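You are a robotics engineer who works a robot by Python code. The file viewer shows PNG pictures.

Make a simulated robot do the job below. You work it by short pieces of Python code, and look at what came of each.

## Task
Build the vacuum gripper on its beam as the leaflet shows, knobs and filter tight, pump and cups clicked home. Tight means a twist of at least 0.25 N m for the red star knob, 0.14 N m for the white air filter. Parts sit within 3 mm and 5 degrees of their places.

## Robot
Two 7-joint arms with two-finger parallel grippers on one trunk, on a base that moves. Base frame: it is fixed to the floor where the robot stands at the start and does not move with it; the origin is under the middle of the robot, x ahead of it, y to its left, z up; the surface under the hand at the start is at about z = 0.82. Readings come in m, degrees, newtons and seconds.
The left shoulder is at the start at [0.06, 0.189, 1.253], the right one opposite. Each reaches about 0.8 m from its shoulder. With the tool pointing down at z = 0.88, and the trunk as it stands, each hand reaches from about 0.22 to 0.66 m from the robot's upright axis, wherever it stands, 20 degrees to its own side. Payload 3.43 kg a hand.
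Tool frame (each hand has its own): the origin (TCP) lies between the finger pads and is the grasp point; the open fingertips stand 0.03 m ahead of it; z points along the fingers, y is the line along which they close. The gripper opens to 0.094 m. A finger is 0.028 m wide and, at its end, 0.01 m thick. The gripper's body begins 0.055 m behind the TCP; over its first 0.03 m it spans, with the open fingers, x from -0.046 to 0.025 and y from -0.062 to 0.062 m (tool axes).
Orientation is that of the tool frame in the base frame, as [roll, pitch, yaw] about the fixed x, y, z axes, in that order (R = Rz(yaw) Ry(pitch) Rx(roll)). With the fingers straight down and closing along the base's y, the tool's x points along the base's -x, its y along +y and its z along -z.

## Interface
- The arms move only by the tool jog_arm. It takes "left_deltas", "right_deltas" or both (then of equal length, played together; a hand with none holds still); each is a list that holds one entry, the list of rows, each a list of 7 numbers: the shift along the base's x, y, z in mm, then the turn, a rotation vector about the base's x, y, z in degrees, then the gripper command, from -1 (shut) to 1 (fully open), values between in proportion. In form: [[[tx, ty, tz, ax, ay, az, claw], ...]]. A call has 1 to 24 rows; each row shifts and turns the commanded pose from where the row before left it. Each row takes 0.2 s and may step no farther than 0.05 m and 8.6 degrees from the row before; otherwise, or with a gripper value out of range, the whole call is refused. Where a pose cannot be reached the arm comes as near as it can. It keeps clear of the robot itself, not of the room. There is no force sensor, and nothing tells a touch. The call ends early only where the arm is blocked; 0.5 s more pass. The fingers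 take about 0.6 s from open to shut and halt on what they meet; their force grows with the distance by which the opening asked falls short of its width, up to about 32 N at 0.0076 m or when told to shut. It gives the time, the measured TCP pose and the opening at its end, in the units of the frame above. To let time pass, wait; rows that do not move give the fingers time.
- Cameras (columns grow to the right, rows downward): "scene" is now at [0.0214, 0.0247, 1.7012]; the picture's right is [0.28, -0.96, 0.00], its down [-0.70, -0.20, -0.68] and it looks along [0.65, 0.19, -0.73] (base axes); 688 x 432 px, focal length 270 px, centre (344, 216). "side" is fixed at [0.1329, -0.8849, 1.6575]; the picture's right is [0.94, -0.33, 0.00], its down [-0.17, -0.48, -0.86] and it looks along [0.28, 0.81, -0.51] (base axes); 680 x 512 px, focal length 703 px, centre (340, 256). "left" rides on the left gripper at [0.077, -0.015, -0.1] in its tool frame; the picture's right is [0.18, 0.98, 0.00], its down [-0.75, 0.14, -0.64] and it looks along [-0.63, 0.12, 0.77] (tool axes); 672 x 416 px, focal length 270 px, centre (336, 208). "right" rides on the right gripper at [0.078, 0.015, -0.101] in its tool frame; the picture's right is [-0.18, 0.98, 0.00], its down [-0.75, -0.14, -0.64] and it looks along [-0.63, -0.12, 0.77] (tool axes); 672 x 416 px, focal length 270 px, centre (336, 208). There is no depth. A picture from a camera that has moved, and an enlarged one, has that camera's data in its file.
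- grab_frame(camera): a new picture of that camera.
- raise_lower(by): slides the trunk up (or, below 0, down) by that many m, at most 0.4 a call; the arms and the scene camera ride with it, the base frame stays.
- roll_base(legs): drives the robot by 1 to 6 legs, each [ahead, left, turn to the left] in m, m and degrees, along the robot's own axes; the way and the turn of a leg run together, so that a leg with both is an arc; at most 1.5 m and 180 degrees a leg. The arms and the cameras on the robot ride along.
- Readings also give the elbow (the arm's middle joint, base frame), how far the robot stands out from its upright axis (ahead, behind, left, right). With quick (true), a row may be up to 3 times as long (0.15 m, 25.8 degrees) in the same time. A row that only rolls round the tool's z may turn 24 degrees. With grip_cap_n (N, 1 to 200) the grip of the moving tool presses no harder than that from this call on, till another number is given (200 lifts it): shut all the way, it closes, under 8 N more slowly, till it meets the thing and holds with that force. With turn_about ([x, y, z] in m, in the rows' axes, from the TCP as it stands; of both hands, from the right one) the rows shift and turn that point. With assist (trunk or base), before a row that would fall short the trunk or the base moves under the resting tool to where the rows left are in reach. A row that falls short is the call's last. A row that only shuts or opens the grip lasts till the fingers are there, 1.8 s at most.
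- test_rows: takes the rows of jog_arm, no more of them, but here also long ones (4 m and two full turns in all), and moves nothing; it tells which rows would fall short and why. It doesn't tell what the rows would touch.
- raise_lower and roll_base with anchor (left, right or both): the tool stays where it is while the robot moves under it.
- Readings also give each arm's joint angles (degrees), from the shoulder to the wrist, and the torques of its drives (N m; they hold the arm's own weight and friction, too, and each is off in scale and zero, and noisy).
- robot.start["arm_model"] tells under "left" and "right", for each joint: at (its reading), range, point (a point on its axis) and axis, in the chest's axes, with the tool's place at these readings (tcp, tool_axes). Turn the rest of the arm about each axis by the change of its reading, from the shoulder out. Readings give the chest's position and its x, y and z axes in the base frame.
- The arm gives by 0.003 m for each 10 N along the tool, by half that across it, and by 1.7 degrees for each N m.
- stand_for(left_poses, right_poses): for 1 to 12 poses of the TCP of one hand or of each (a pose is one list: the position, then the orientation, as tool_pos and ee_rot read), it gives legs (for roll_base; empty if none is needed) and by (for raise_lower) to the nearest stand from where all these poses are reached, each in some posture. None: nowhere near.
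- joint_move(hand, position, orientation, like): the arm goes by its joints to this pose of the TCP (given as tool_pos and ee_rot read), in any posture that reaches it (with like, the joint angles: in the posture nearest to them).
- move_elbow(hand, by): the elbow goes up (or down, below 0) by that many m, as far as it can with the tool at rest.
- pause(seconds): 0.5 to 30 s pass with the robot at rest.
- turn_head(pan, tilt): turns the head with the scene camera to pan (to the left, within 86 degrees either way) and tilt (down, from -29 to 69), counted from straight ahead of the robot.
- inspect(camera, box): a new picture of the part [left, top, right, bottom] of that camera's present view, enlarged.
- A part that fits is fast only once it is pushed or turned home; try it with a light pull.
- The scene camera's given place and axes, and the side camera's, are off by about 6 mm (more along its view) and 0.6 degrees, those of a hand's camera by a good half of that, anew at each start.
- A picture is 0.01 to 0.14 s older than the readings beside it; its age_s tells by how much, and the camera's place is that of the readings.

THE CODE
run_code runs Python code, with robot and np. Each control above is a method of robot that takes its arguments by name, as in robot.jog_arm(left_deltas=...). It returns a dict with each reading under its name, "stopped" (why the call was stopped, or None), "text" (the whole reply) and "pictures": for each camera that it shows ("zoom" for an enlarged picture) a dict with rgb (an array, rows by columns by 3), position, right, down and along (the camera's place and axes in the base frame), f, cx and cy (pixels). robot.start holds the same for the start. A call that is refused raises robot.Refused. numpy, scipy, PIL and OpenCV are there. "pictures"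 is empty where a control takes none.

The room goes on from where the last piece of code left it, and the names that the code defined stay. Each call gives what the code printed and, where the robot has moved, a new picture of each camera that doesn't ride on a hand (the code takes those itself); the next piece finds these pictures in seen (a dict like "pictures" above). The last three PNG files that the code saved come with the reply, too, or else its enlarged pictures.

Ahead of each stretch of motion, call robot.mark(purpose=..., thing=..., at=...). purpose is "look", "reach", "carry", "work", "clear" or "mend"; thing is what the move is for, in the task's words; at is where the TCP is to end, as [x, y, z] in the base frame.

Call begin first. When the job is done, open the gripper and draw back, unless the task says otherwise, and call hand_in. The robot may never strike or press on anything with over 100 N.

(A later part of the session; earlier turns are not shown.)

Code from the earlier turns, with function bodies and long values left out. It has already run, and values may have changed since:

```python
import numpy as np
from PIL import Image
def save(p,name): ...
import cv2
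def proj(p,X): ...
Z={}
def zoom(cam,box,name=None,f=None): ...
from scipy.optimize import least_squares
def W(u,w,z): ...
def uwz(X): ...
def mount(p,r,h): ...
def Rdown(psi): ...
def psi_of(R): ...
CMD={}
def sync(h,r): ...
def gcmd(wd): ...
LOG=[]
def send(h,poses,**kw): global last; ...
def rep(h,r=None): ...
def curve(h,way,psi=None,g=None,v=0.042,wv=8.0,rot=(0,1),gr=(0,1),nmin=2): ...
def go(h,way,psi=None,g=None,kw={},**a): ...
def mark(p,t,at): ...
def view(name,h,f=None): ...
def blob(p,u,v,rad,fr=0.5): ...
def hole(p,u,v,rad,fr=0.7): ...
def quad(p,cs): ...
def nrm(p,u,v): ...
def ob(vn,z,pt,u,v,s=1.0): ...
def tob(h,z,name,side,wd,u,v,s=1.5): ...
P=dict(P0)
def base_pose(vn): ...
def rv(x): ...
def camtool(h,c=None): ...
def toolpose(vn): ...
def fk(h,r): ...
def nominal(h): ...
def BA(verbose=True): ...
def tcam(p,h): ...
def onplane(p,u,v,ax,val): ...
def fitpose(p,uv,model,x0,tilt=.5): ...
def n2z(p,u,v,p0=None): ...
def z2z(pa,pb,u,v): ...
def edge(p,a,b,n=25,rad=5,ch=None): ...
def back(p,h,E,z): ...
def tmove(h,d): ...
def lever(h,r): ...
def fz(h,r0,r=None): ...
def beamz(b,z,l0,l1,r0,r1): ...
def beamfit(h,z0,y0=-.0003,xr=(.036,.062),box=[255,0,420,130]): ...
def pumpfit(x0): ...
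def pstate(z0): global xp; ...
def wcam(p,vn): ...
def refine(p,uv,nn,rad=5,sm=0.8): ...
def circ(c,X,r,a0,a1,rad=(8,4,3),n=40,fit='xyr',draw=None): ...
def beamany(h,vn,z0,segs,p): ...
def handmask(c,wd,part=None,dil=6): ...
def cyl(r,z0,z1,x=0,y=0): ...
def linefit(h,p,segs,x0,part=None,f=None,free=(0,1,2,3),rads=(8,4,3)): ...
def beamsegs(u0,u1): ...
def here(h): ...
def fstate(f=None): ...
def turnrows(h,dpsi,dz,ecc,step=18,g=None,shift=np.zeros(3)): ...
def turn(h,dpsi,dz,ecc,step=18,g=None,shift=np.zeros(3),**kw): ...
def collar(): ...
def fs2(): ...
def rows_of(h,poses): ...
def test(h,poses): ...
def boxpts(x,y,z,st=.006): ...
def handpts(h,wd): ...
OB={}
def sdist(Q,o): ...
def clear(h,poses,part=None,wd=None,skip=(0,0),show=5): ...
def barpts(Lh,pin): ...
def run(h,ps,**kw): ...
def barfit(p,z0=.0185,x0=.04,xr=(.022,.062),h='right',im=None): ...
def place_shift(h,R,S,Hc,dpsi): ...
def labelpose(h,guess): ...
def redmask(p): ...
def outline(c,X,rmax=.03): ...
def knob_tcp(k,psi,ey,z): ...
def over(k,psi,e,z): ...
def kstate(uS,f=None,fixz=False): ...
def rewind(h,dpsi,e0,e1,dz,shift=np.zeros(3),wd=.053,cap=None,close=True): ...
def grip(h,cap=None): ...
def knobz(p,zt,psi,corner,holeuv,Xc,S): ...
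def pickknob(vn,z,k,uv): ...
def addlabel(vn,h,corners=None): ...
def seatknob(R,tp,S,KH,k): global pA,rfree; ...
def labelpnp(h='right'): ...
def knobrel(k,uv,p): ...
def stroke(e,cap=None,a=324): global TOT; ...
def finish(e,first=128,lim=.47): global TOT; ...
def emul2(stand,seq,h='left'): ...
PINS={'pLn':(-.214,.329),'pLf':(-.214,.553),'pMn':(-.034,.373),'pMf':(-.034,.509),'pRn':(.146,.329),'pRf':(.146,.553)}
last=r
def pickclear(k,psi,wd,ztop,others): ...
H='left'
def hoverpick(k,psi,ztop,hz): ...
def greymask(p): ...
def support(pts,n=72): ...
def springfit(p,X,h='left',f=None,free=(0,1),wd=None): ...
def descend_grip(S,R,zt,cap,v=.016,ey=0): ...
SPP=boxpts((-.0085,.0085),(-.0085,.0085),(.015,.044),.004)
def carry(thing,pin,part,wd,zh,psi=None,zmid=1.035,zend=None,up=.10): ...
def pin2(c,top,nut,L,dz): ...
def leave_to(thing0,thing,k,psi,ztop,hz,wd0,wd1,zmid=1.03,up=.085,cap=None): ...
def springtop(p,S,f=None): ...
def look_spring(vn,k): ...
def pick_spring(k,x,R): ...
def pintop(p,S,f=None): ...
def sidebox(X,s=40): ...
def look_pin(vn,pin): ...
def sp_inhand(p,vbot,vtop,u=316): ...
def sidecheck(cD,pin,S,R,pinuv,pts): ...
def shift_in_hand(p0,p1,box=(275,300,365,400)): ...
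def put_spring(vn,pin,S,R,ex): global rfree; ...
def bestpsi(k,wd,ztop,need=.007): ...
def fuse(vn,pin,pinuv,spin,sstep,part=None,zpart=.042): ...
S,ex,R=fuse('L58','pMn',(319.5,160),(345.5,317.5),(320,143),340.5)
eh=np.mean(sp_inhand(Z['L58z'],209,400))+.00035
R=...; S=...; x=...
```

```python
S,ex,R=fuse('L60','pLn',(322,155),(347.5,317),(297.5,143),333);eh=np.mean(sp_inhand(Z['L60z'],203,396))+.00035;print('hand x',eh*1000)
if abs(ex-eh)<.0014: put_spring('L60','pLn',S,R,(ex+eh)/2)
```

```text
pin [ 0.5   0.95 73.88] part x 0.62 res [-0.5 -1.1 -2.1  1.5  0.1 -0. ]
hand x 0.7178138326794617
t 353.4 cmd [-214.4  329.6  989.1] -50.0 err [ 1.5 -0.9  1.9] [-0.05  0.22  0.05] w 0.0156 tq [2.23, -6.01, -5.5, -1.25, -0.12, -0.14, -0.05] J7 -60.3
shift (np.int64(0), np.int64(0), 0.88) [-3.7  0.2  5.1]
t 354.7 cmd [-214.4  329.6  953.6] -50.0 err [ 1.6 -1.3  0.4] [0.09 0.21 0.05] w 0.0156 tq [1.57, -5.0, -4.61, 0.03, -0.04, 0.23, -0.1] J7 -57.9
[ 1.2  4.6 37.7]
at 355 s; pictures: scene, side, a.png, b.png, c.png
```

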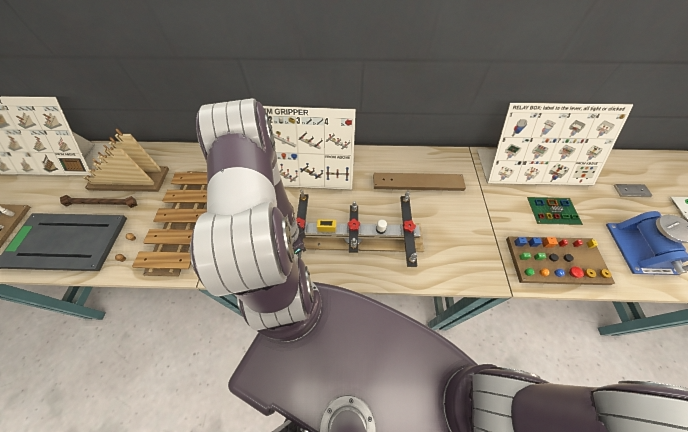

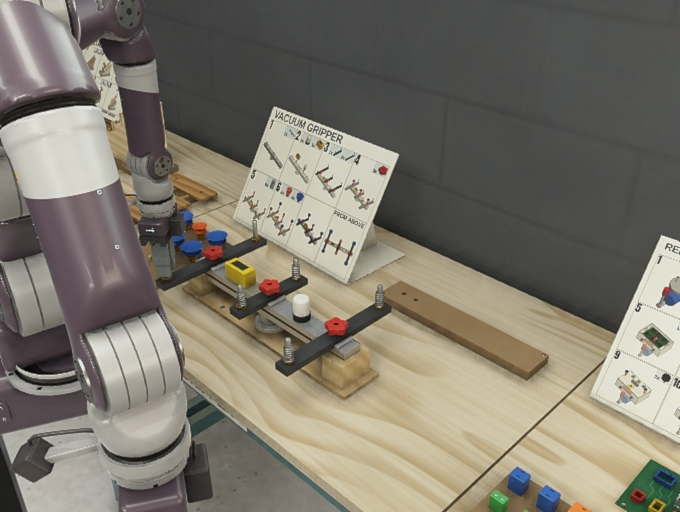

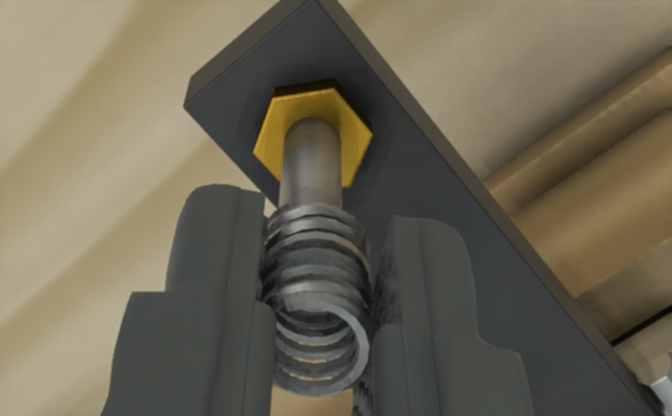

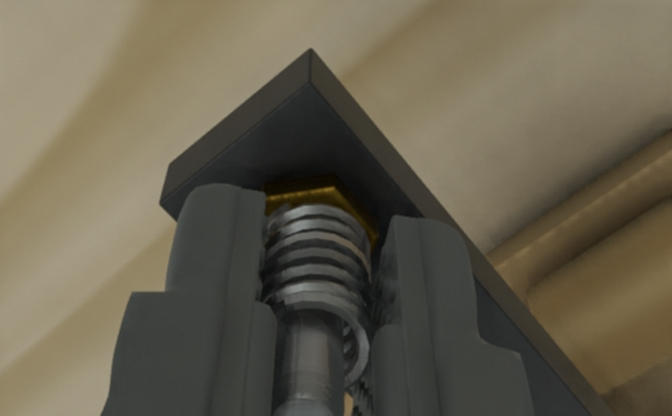

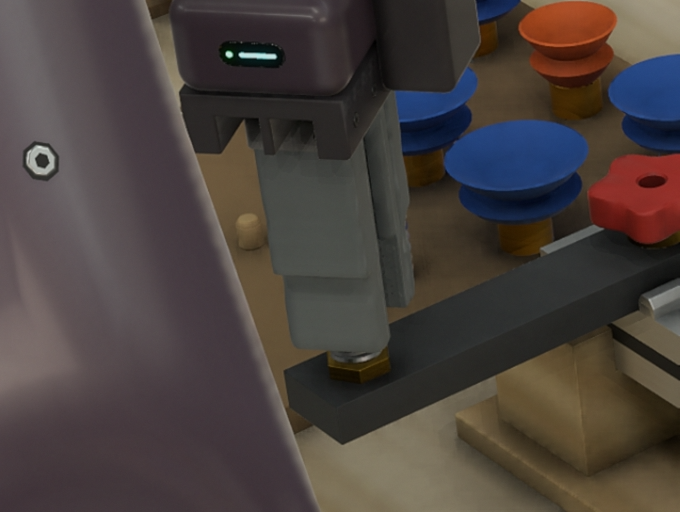

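```python
print([(a,round(pickclear('sp1',a,.028,.015,['cupB1','cupB3'])*1000,1)) for a in(-35,-30,-25,-20,-15,-10)])
OFF=W(0,-.0003,.0008)
if leave_to('spring','spring','sp1',-20,.015,.04,.028,.028):
    x,R,S=look_spring('L61','sp1');zoom('side',sidebox(P['pLn']),None,'c.png')
```

```text
[(-35, np.float64(7.3)), (-30, np.float64(8.5)), (-25, np.float64(9.9)), (-20, np.float64(11.2)), (-15, np.float64(11.8)), (-10, np.float64(10.6))]
clear [('pLn', np.float64(4.4), 1), ('cupB1', np.float64(18.8), 8), ('barL', np.float64(20.3), 0), ('sp1', np.float64(24.1), 8)]
9 every row is in reach
t 357.5 cmd [-365.2  428.3  912.2] -20.0 err [-0.6 -0.1  1.2] [-0.16 -0.15 -0.15] w 0.0279 tq [1.04, -10.77, -6.48, -1.99, -0.14, -0.03, -0.08] J7 -53.8
expected [-0.0041 -0.1067 55.7191] seen [-0.9072  1.0479 55.7191] 1.42
at 357 s; pictures: scene, side, a.png, b.png, c.png
```

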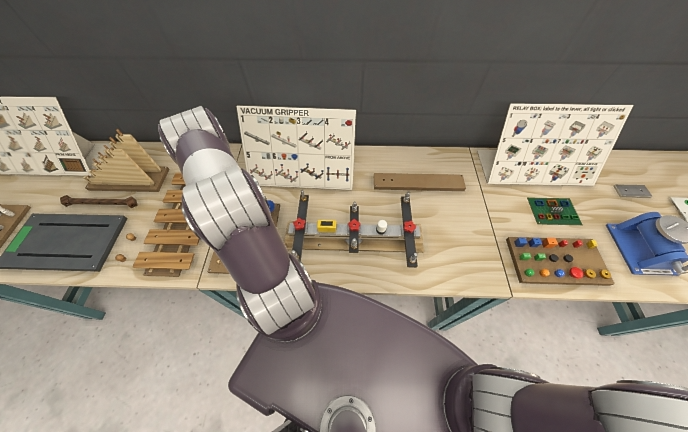

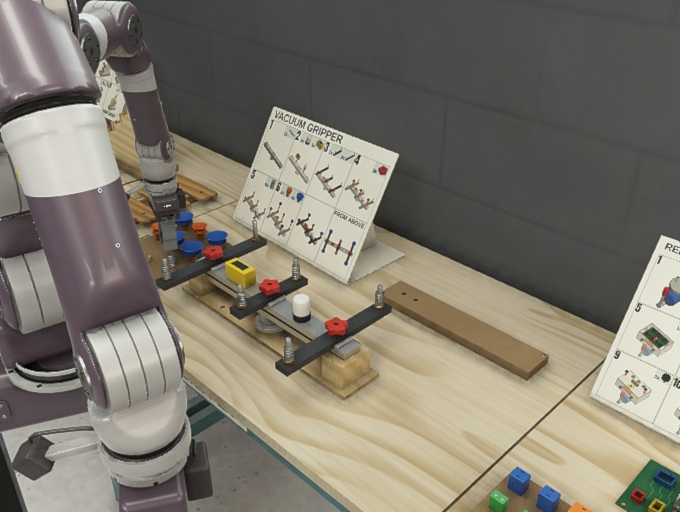

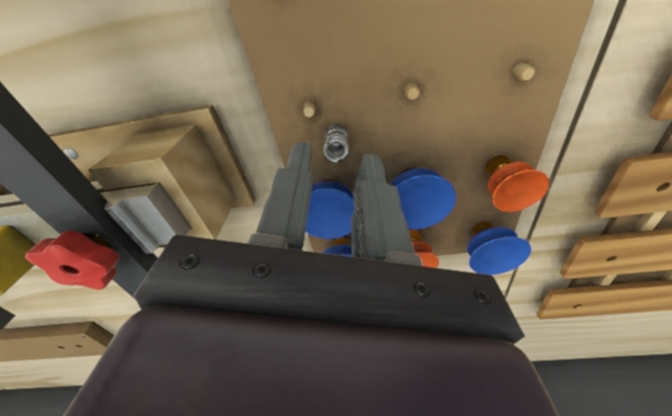

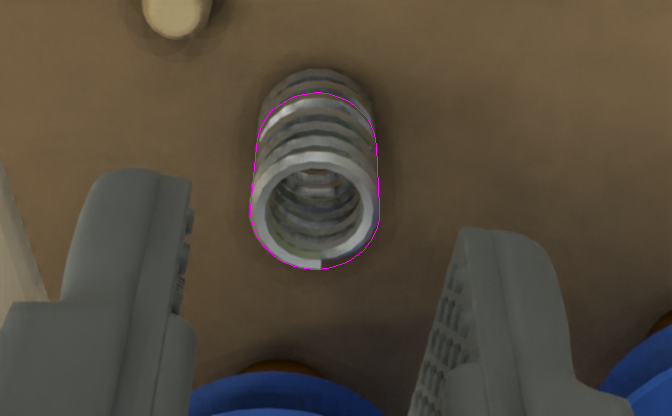

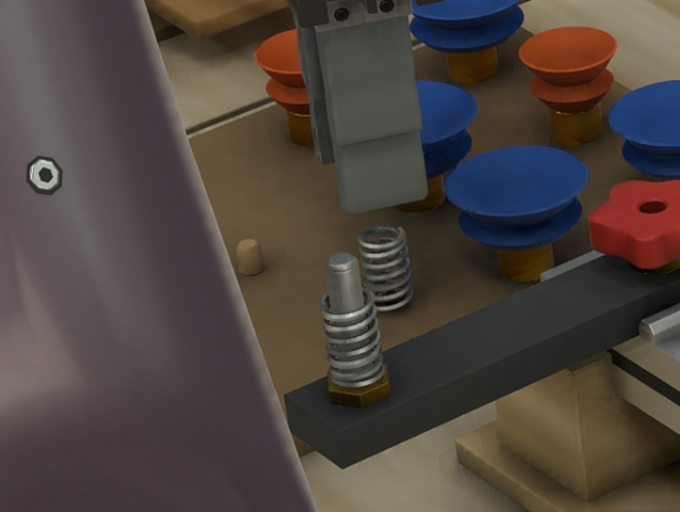

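```python
pick_spring('sp1',x+[.0004,0,-.0007],R)
OFF=W(0,0,.001)
if carry('spring','pLf',SPP,.016,1.028,psi=-42,zend=.954): x,R,S=look_pin('L62','pLf')
```

```text
t 358.7 cmd [-365.9  429.   872.2] -20.0 err [ 0.7  0.8 -0.7] [-0.16 -0.15 -0.15] w 0.0279 tq [1.7, -12.04, -6.14, -1.42, -0.07, -0.05, -0.09] J7 -53.6
t 360.0 cmd [-365.9  429.   872.2] -20.0 err [0.8 1.2 0.1] [-0.26 -0.12 -0.05] w 0.0157 tq [1.51, -10.94, -6.72, -1.86, -0.1, 0.05, -0.06] J7 -53.2
clear [('cupB1', np.float64(8.7), 1), ('peg0', np.float64(10.5), 1), ('tray2', np.float64(13.8), 1), ('cupB3', np.float64(24.0), 1)]
10 every row is in reach
t 362.6 cmd [-213.8  552.3 1027. ] -42.0 err [ 0.3  0.1 -0.7] [0.07 0.07 0.05] w 0.0157 tq [1.67, -11.89, -8.12, -3.53, 0.06, 0.02, -0.13] J7 -48.5
expected [ 0.4635  0.0793 72.3383] seen [-0.6162  0.0486 72.3383] 0.062 tilt [-0.001  0.001 -1.   ]
at 363 s; pictures: scene, side, a.png, b.png, c.png
```

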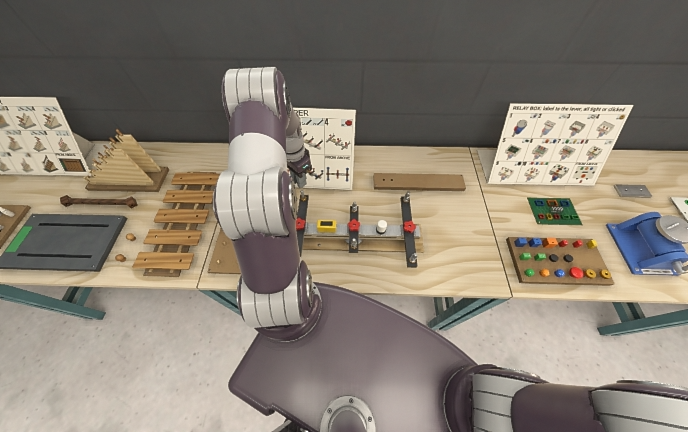

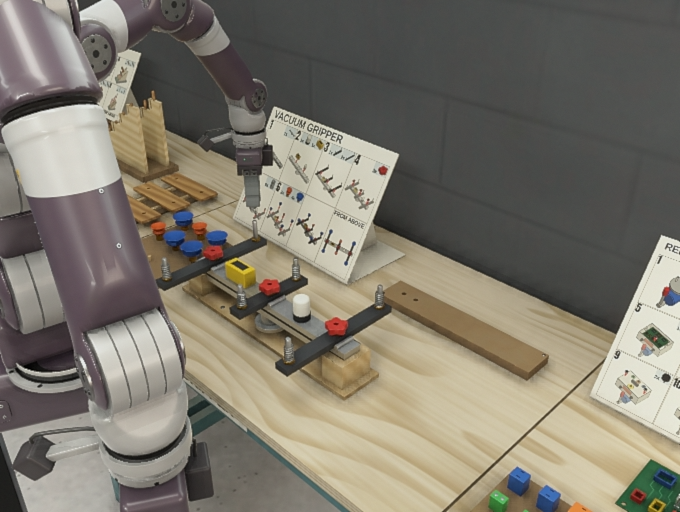

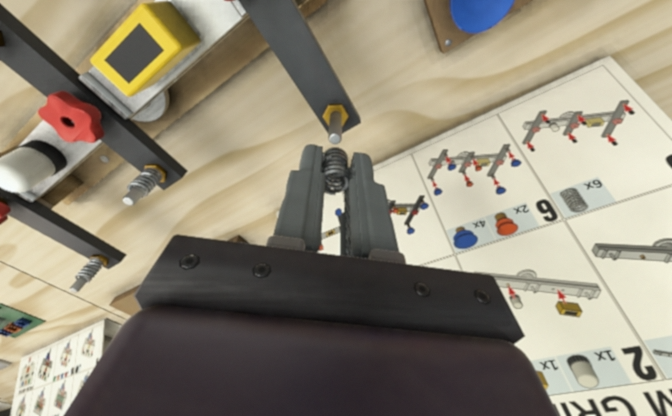

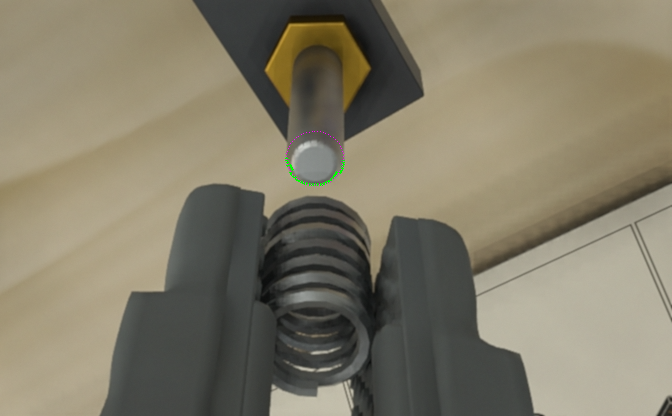

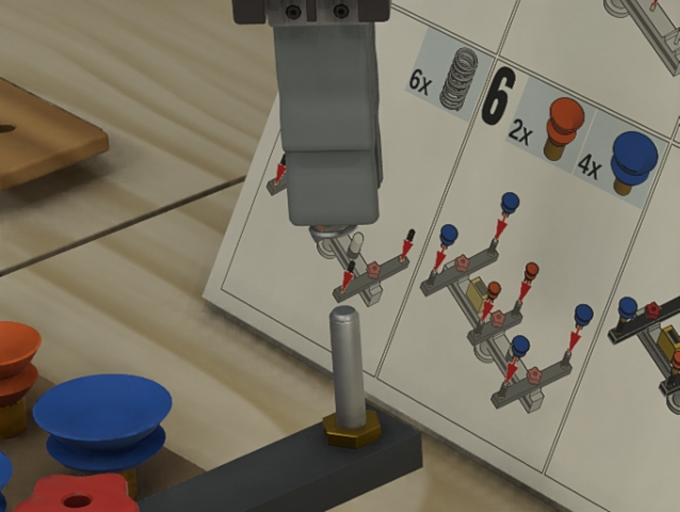

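```python
S,ex,R=fuse('L62','pLf',(315,161),(343.5,312),(329,151),333);eh=np.mean(sp_inhand(Z['L62z'],197,394))+.00035;print('hand x',eh*1000)
if abs(ex-eh)<.0014: put_spring('L62','pLf',S,R,(ex+eh)/2)
```

```text
pin [ 0.21 -0.1  71.51] part x 1.89 res [-0.1 -0.6 -1.2  0.7 -0.   0. ]
hand x 1.3521215049035997
t 364.0 cmd [-212.8  553.3  991.5] -42.0 err [ 0.2  1.4 -0.1] [0.07 0.07 0.05] w 0.0157 tq [1.63, -12.57, -8.03, -3.08, -0.04, 0.0, -0.15] J7 -48.3
shift (np.int64(0), np.int64(0), 0.86) [-1.6  0.3  2.6]
t 365.7 cmd [-212.8  553.3  956. ] -42.0 err [0.  1.1 0.8] [0.07 0.07 0.05] w 0.0157 tq [1.44, -12.67, -7.81, -2.99, -0.04, 0.01, -0.13] J7 -48.4
[-1.8  1.   3.4]
at 366 s; pictures: scene, side, a.png, b.png, c.png
```

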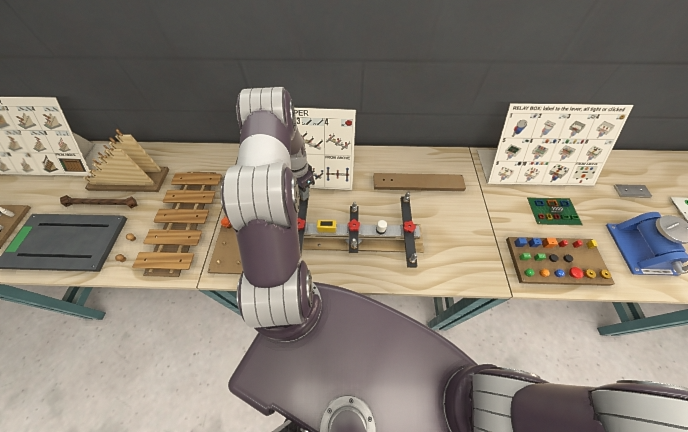

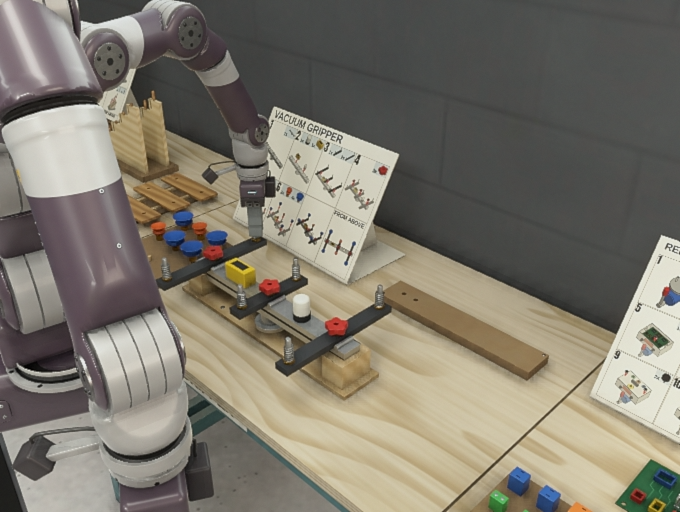

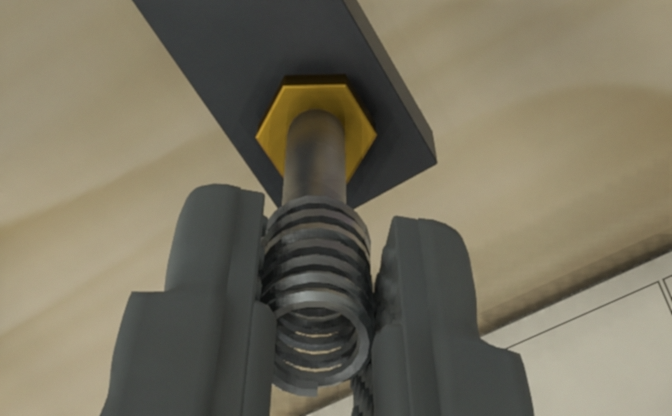

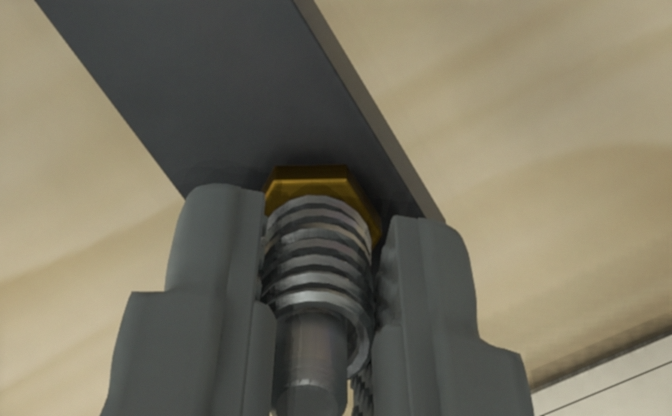

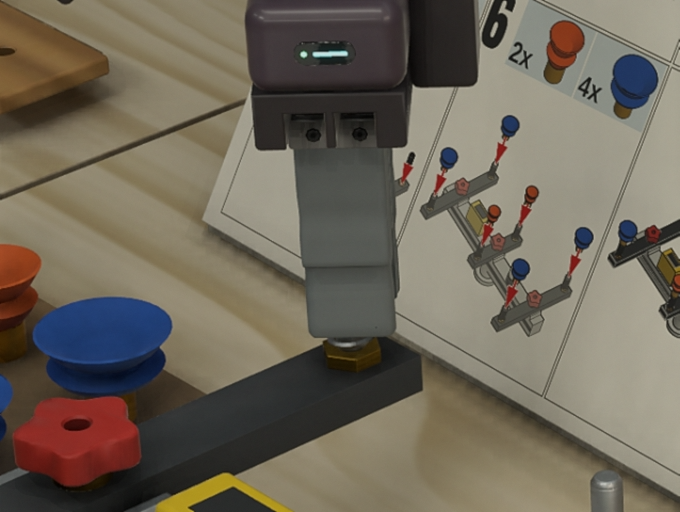

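```python
for k in PINS: q=uwz(P[k]);OB['s'+k]=('c',q[0],q[1],.0083,.91,.94)
for k in PINS: OB['x'+k]=OB.pop('s'+k)
print({k:round(pickclear(k,-45,.062 if 'B' in k else .048,.002,[o for o in OB if o[:3]=='cup' and o!=k])*1000,1) for k in OB if k[:3]=='cup'})
def cupfit(p,S,Rr,f=None,arcs=((-180,180),),rads=(12,5,3),fit='xyz'):
    c=tcam(p,H);im=p['rgb'].copy();X=np.array(S,float)
    a=np.radians(np.concatenate([np.linspace(a0,a1,int((a1-a0)/4)) for a0,a1 in arcs]));D=np.c_[np.cos(a),np.sin(a),0*a];m=handmask(c,last[H+'_width'],None,4);r=Rr;tl=np.zeros(2)
    def pts(X,r,tl,D): Q=r*D;Q[:,2]=Q[:,:2]@tl;return X+Q
    for rd in rads:
        uv=proj(c,pts(X,r,tl,D));T=proj(c,pts(X,r,tl,np.c_[np.cos(a+.01),np.sin(a+.01),0*a]))-uv;T/=np.linalg.norm(T,axis=1)[:,None];N=np.c_[-T[:,1],T[:,0]]
        ok=(uv>4).all(1)&(uv[:,0]<668)&(uv[:,1]<412);ok[ok]=~m[uv[ok,1].astype(int),uv[ok,0].astype(int)];E,_=refine(c,uv[ok],N[ok],rd)
        def un(y): return (y[:3],Rr,np.zeros(2)) if fit=='xyz' else (np.r_[y[:2],S[2]],y[2],np.zeros(2)) if fit=='xyr' else (y[:3],Rr,np.array([y[3],0]))
        s=least_squares(lambda y:((proj(c,pts(*un(y),D[ok]))-E)*N[ok]).sum(1)/.5,{'xyz':X,'xyr':np.r_[X[:2],r],'tilt':np.r_[X,tl[0]]}[fit],loss='cauchy',x_scale=.001);X,r,tl=un(s.x)
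    for e,q in zip(E,s.fun): cv2.circle(im,(int(e[0]),int(e[1])),1,(0,255,0) if abs(q)<2.5 else (255,0,0),-1)
    if f: Image.fromarray(im).save(f)
    return np.round(X,5),round(r,5),round(float(np.degrees(tl[0])),2),round(float(np.mean(np.abs(s.fun)<2.5)),2)
OFF=W(0,0,.0005)
if leave_to('spring','blue cup','cupB1',-45,.002,.055,.028,.062):
    view('L63',H,'a.png');p=zoom(H,[270,90,410,200],'L63z');tp,R=toolpose('L63');S=R.T@(P['cupB1']-tp);print(S*1000)
    print(cupfit(p,S,.025,'b.png',fit='xyr'));print(cupfit(p,S,.025));zoom('side',[150,205,400,385],None,'c.png')
```

```text
{'cupB1': np.float64(8.9), 'cupB2': np.float64(9.6), 'cupB3': np.float64(9.1), 'cupB4': np.float64(16.1), 'cupO1': np.float64(9.4), 'cupO2': np.float64(8.8)}
clear [('xpLf', np.float64(5.7), 0), ('pLf', np.float64(7.4), 0), ('barL', np.float64(22.1), 0), ('cupB1', np.float64(27.0), 8)]
9 every row is in reach
t 368.5 cmd [-351.4  475.3  923.9] -45.0 err [-0.6 -0.9 -0.4] [-0.21  0.21  0.25] w 0.0621 tq [1.28, -12.37, -6.96, -2.34, -0.17, -0.04, -0.1] J7 -72.4
[-1.3814  0.6843 55.8933]
(array([-0.0016,  0.0004,  0.0559]), np.float64(0.0248), 0.0, 1.0)
(array([-0.0022,  0.0005,  0.0572]), 0.025, 0.0, 1.0)
at 369 s; pictures: scene, side, a.png, b.png, c.png
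```

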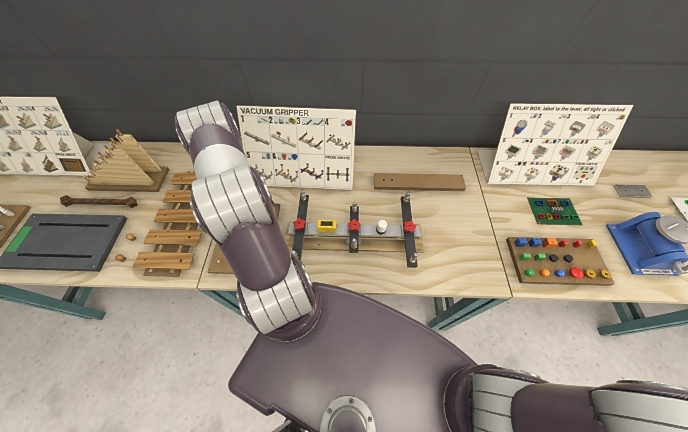

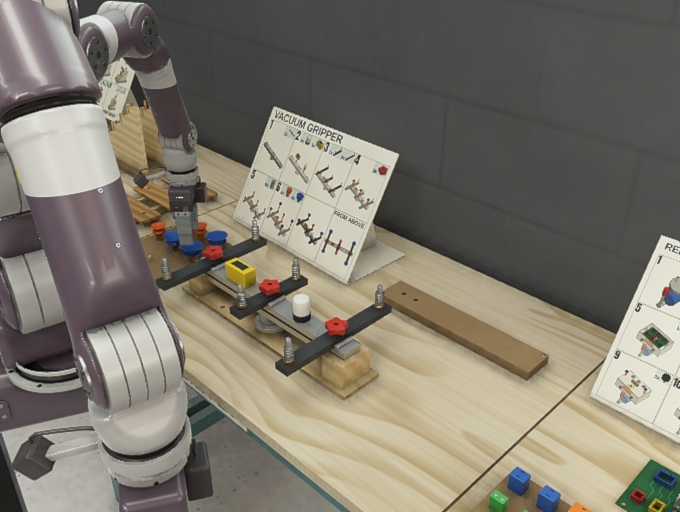

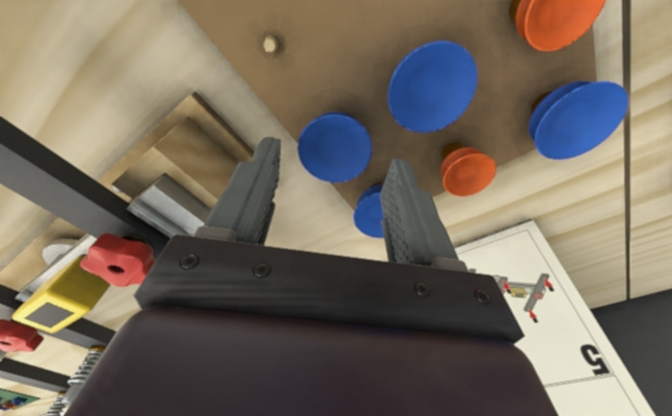

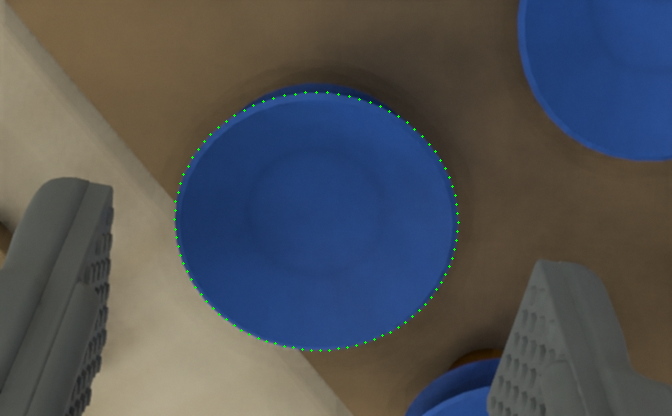

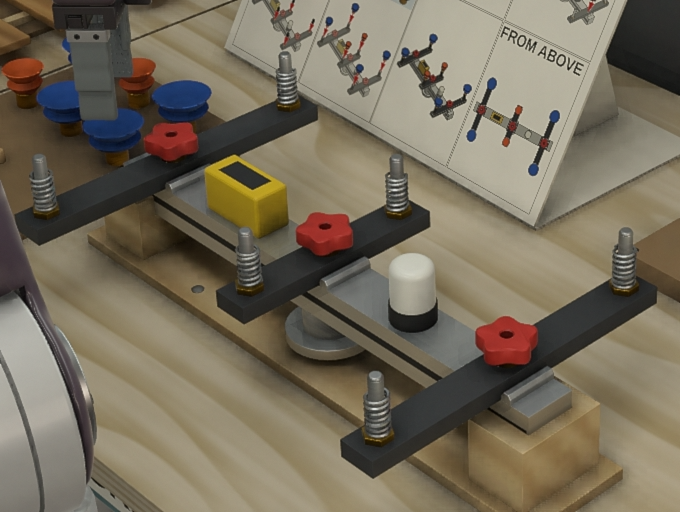

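```python
descend_grip(np.array([-.0019,.00045,.0566]),R,.002,200,v=.018);grip(H,200)
p=zoom(H,[250,105,420,260],'L64z','a.png');print(cupfit(p,[0,0,.002],.0249,'b.png'));print(cupfit(p,[0,0,.002],.0249,fit='tilt'))
zoom('side',sidebox(P['cupB1']),None,'c.png')
```

```text
t 369.8 cmd [-350.6  476.8  869.3] -45.0 err [ 0.1  0.7 -0.5] [-0.21  0.21  0.25] w 0.0621 tq [1.79, -12.66, -6.79, -1.58, 0.02, -0.04, -0.14] J7 -71.6
t 370.8 cmd [-350.6  476.8  869.3] -45.0 err [ 0.   0.9 -0.4] [-0.35  0.21  0.05] w 0.0491 tq [1.45, -12.79, -7.19, -2.21, -0.02, -0.02, -0.12] J7 -71.6
(array([0.0015, 0.    , 0.0017]), 0.0249, 0.0, 1.0)
(array([0.0015, 0.    , 0.0018]), 0.0249, 0.09, 1.0)
at 371 s; pictures: scene, side, a.png, b.png, c.png
```

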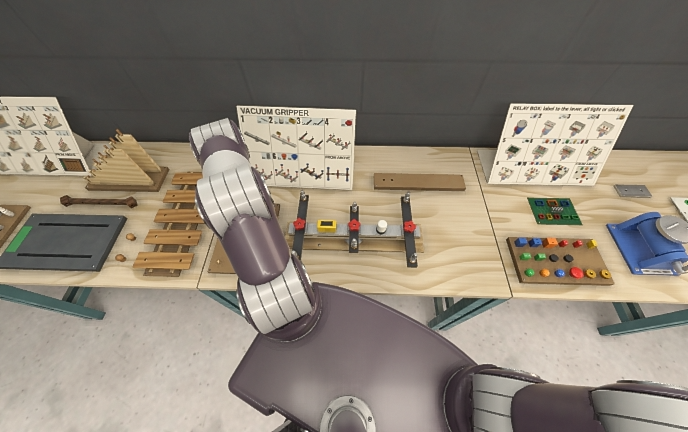

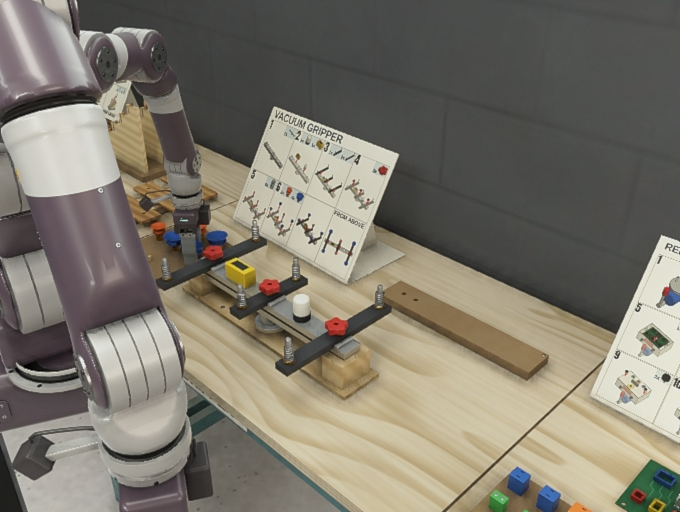

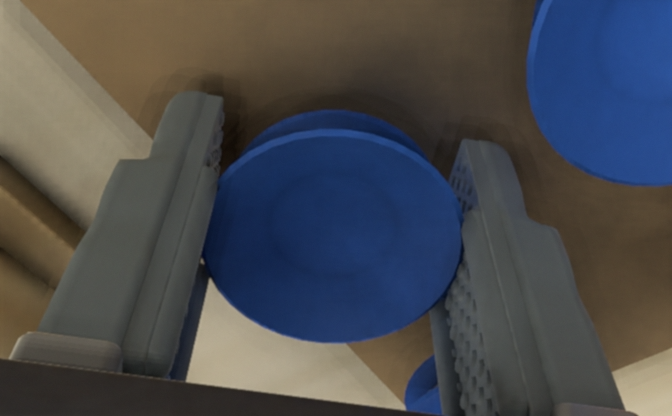

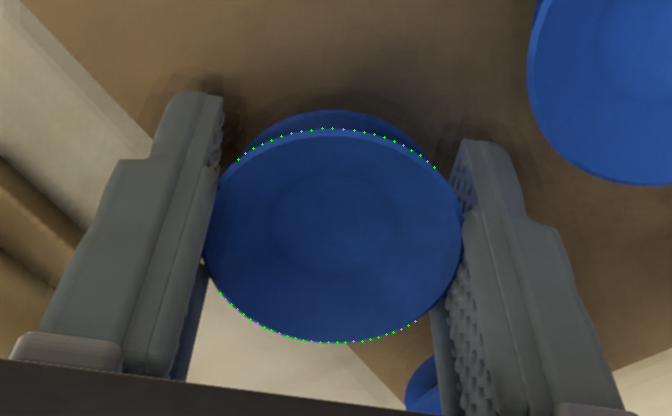

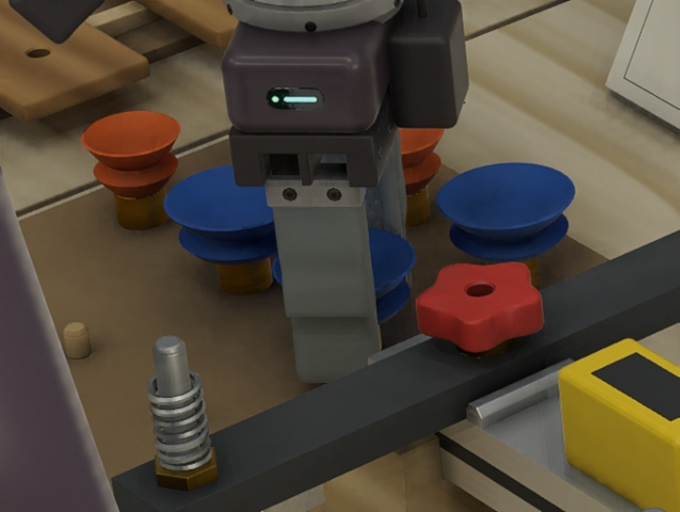

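```python
p=robot.grab_frame(camera='left')['pictures']['left'];save(p,'a.png')
p=robot.grab_frame(camera='scene')['pictures']['scene'];save(p,'b.png')
p=robot.grab_frame(camera='side')['pictures']['side'];save(p,'c.png')
```

```text
at 371 s; pictures: a.png, b.png, c.png
```

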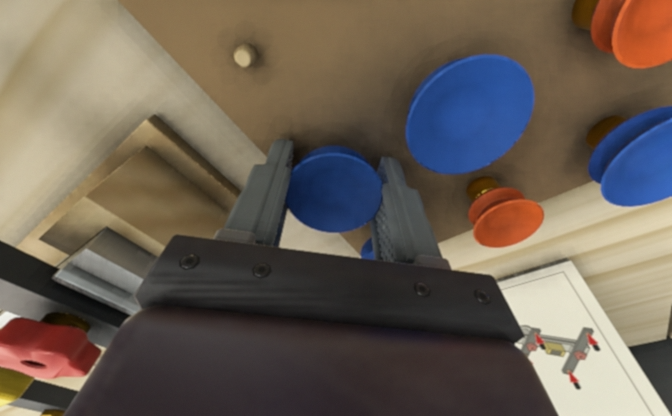

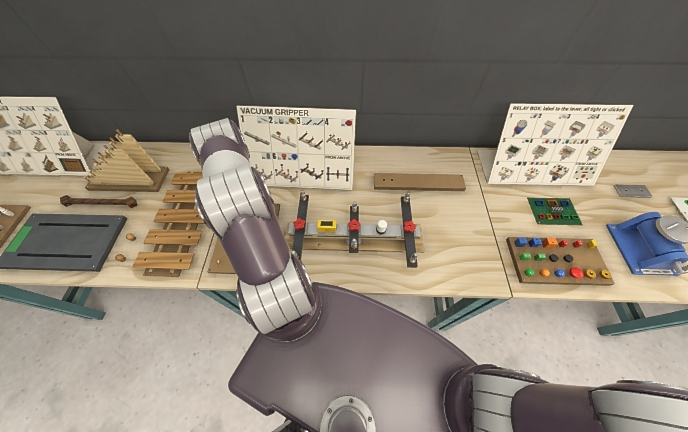

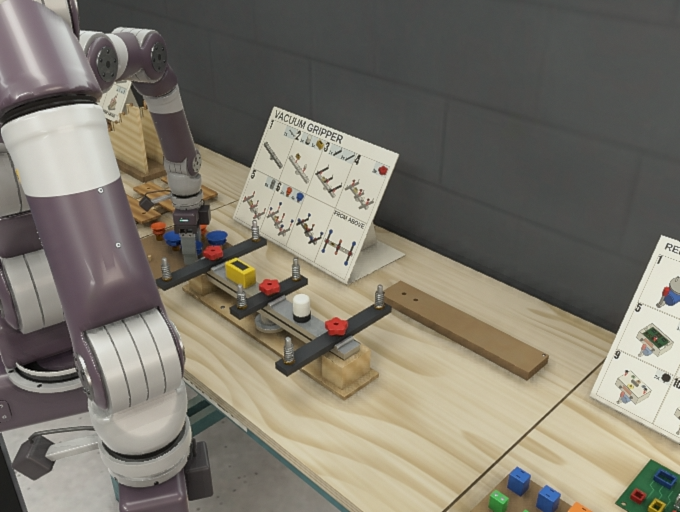

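```python
zoom('scene',[262,146,356,194],None,'a.png')
zoom('side',[230,170,370,285],None,'b.png')
partB=np.array(cyl(.025,.0017,.006,x=.0015)+cyl(.022,.015,.022,x=.0015)+cyl(.0095,.022,.039,x=.0015))
partO=np.array(cyl(.0182,.0017,.006,x=.0015)+cyl(.016,.015,.022,x=.0015)+cyl(.0095,.022,.039,x=.0015))
ob=OB.pop('cupB1')
p0=CMD[H]['p'].copy();a=uwz(p0);b=uwz(P['pRf']);print(a,b)
for psi in (-45,-30,-15,0):
    top=W(b[0],b[1],1.031)-OFF
    m1=a*.72+b*.28;m2=a*.2+b*.8
    way=[p0+[0,0,.13],W(m1[0],m1[1],1.045),W(m2[0],m2[1],1.053),top]
    ps=curve(H,way,psi=psi,rot=(.2,.95),v=.045);bb=clear(H,ps,partB,.049,skip=(1,0),show=5);print(psi,len(ps),robot.test_rows(left_deltas=[rows_of(H,ps)])['text'])
print([np.round(uwz(q[0])*1000,1) for q in ps[:6]])
print([(h,np.round(uwz(p)*1000),round(ps_,1)) for h,p,ps_,r in LOG[-14:]])
```

```text
[-0.3506  0.4768  0.8693] [0.1459 0.555  0.954 ]
clear [('tray2', np.float64(9.6), 1), ('cupB2', np.float64(10.4), 2), ('cupB3', np.float64(12.9), 1), ('table', np.float64(22.0), 1), ('peg0', np.float64(35.5), 1)]
-45 19 every row is in reach
clear [('tray2', np.float64(9.6), 1), ('cupB2', np.float64(10.4), 2), ('cupB3', np.float64(12.9), 1), ('table', np.float64(22.0), 1), ('peg0', np.float64(35.5), 1)]
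-30 19 every row is in reach
clear [('tray2', np.float64(9.6), 1), ('cupB2', np.float64(10.4), 2), ('cupB3', np.float64(12.9), 1), ('table', np.float64(22.0), 1), ('peg0', np.float64(35.5), 1)]
-15 19 every row is in reach
clear [('tray2', np.float64(9.6), 1), ('cupB2', np.float64(10.4), 2), ('cupB3', np.float64(12.9), 1), ('table', np.float64(22.0), 1), ('peg0', np.float64(35.5), 1)]
0 19 every row is in reach
[array([-350.6,  476.8,  874.5]), array([-350.2,  476.9,  888.6]), array([-348.6,  477.2,  910.9]), array([-343.7,  477.9,  940.7]), array([-331.4,  479.9,  976.4]), array([-304.2,  484.2, 1010.2])]
[('left', array([-214.,  329., 1027.]), -50.0), ('left', array([-214.,  330.,  989.]), -50.0), ('left', array([-214.,  330.,  954.]), -50.0), ('left', array([-214.,  330.,  954.]), -50.0), ('left', array([-365.,  428.,  912.]), -20.0), ('left', array([-366.,  429.,  872.]), -20.0), ('left', array([-366.,  429.,  872.]), -20.0), ('left', array([-214.,  552., 1027.]), -42.0), ('left', array([-213.,  553.,  991.]), -42.0), ('left', array([-213.,  553.,  956.]), -42.0), ('left', array([-213.,  553.,  956.]), -42.0), ('left', array([-351.,  475.,  924.]), -45.0), ('left', array([-351.,  477.,  869.]), -45.0), ('left', array([-351.,  477.,  869.]), -45.0)]
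at 371 s; pictures: scene, side, a.png, b.png
```

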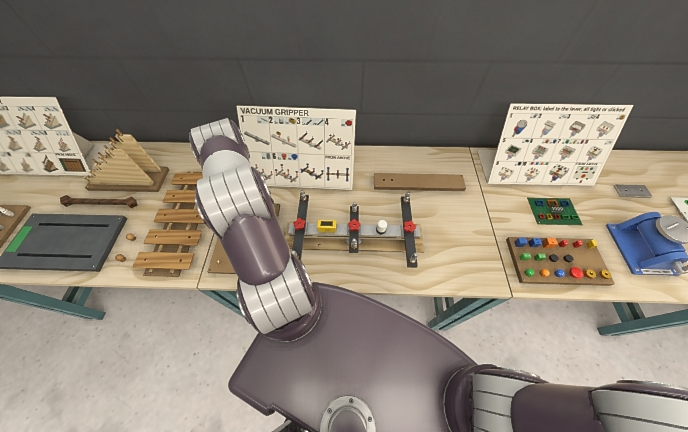

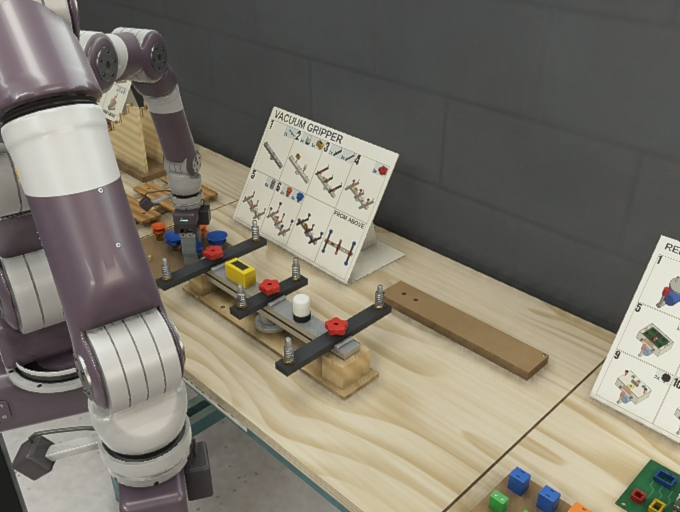

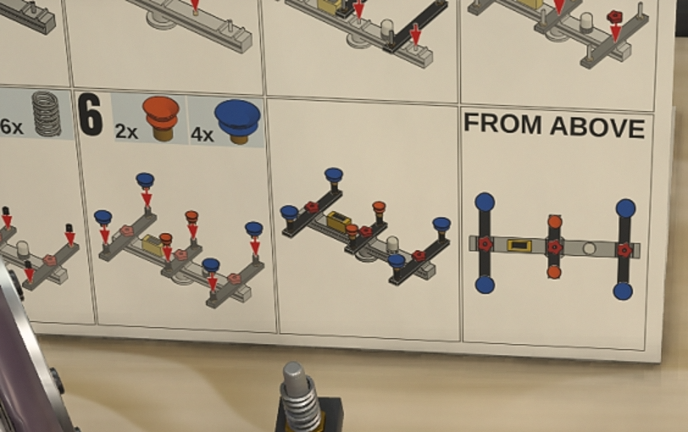

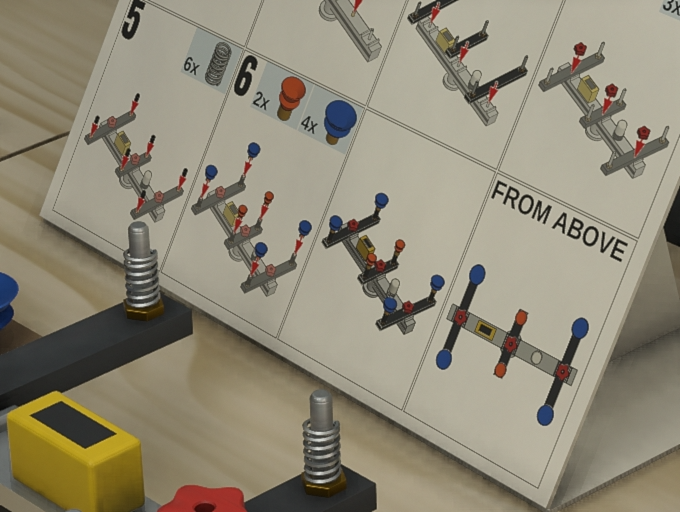

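```python
def carry_cup(thing,pin,part,wd,psi=None,zh=1.031,zmid=1.045,up=.13,do=True):
    p0=CMD[H]['p'].copy();a=uwz(p0);b=uwz(P[pin]);top=W(b[0],b[1],zh)-OFF
    m1=a*.72+b*.28;m2=a*.2+b*.8
    if b[0]>-.1: m1[1]=max(m1[1],.42);m2[1]=max(m2[1],.385)
    way=[p0+[0,0,up],W(m1[0],m1[1],zmid),W(m2[0],m2[1],zmid+.004),top] if b[0]>-.1 else [p0+[0,0,up+.02],W(m2[0],m2[1],zmid),top]
    ps=curve(H,way,psi=psi,rot=(.2,.95),v=.045);bb=clear(H,ps,part,wd,skip=(1,0),show=6);tr=robot.test_rows(left_deltas=[rows_of(H,ps)])['text'];print(len(ps),tr)
    if do and min(v[0] for v in bb.values())>.003 and 'every' in tr:
        mark('carry',thing,W(b[0],b[1],.977));run(H,ps);return True
    return False
if carry_cup('blue cup','pRf',partB,.049):
    x,R,S=look_pin('cRf','pRf')
    p=zoom(H,[250,105,420,260],'cRfc');print(cupfit(p,[.0015,0,.0017],.0249,None))
```

```text
clear [('tray2', np.float64(9.6), 1), ('cupB2', np.float64(10.4), 2), ('cupB3', np.float64(12.9), 1), ('table', np.float64(22.0), 1), ('peg0', np.float64(35.5), 1), ('pRf', np.float64(37.6), 18)]
19 every row is in reach
t 375.8 cmd [ 145.9  555.  1030.5] -45.0 err [-1.8 -1.4  0.3] [-0.28  0.28  0.05] w 0.0491 tq [1.89, -14.69, -9.48, -4.91, -0.03, 0.11, -0.15] J7 -8.6
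expected [-1.4475  0.1821 76.9052] seen [-2.5133 -0.3226 76.9052] 0.015 tilt [-0.0042 -0.004  -1.    ]
(array([0.0014, 0.    , 0.0018]), 0.0249, 0.0, 0.96)
at 376 s; pictures: scene, side, a.png, b.png, c.png
```

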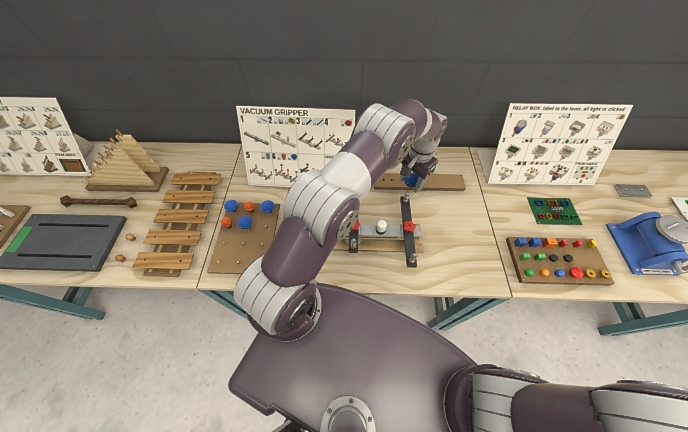

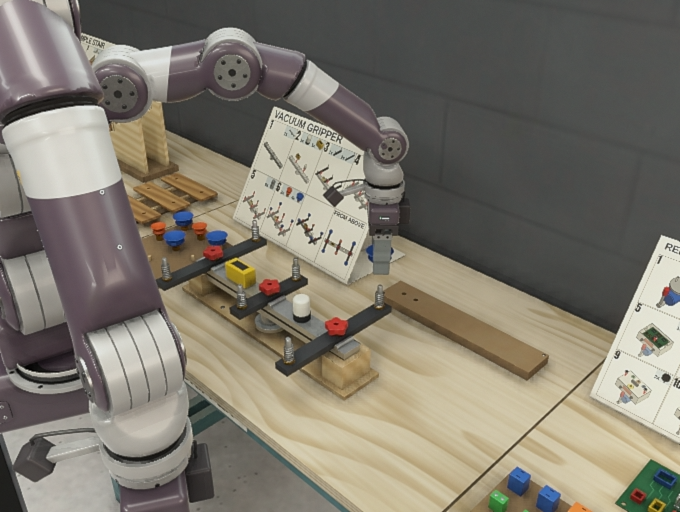

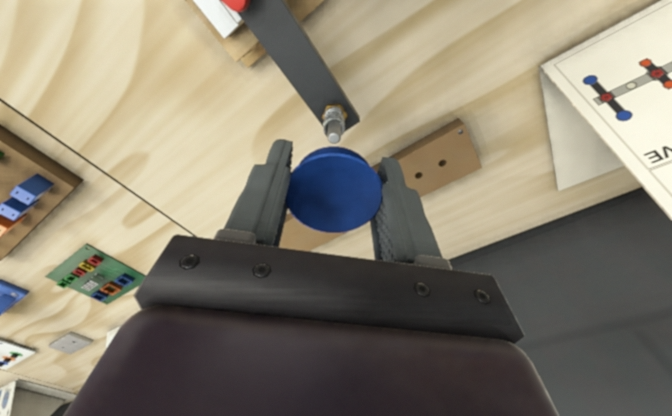

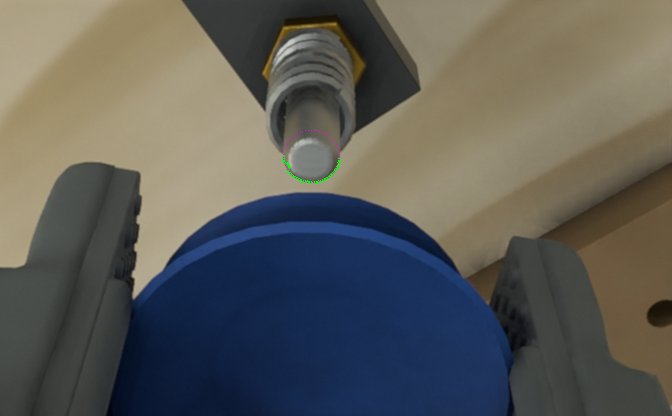

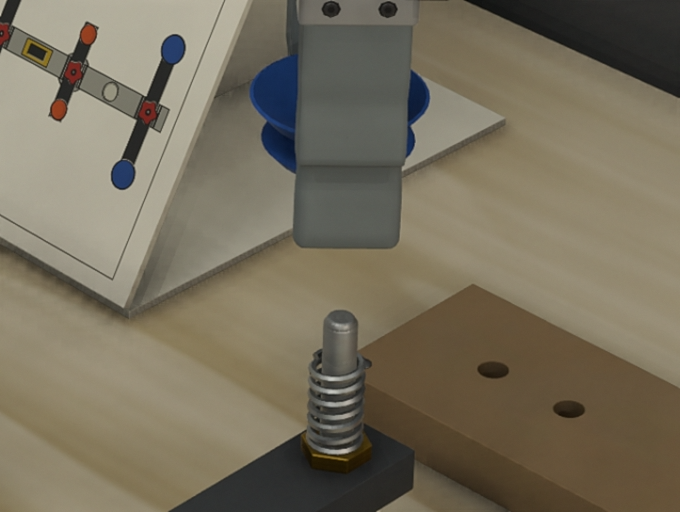

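```python
c=tcam(Z['cRfz'],H);uvp=proj(c,x);print(uvp)
S,ex,R=fuse('cRf','pRf',uvp,(341.5,316),(350,165),339,zpart=.002)
```

```text
[311.2632 160.7451]
pin [-2.02 -0.38 75.69] part x 1.35 res [ 0.1  0.4  0.6 -0.5 -0.4 -0. ]
at 376 s; pictures: none, as the robot has not moved
```

```python
d=R@S-R@[.0014,0,.0387];dz=-d[2];d[2]=0;pA=CMD[H]['p']+d;r0=last;print(uwz(d)*1000,dz)
go(H,[pA-[0,0,.010],pA-[0,0,dz+.004]],v=.011);r1=last
print(fz(H,r0));p=zoom(H,[250,105,420,260],'cRfe');print(cupfit(p,[.0015,0,.0017],.0249,'a.png'))
zoom('side',sidebox(P['pRf']+[0,0,.005]),None,'b.png');zoom('scene',[390,170,440,215],None,'c.png')
```

```text
[2.5275 2.0067 0.    ] 0.037006914814321716
t 377.1 cmd [148.5 557.  989.5] -45.0 err [-1.1 -1.7  0.8] [-0.35  0.35  0.05] w 0.0491 tq [1.68, -13.38, -8.32, -4.54, -0.05, -0.19, -0.12] J7 -8.5
[2.5 3.  1.6]
(array([0.0014, 0.    , 0.0018]), 0.0249, 0.0, 0.96)
at 377 s; pictures: scene, side, a.png, b.png, c.png
```

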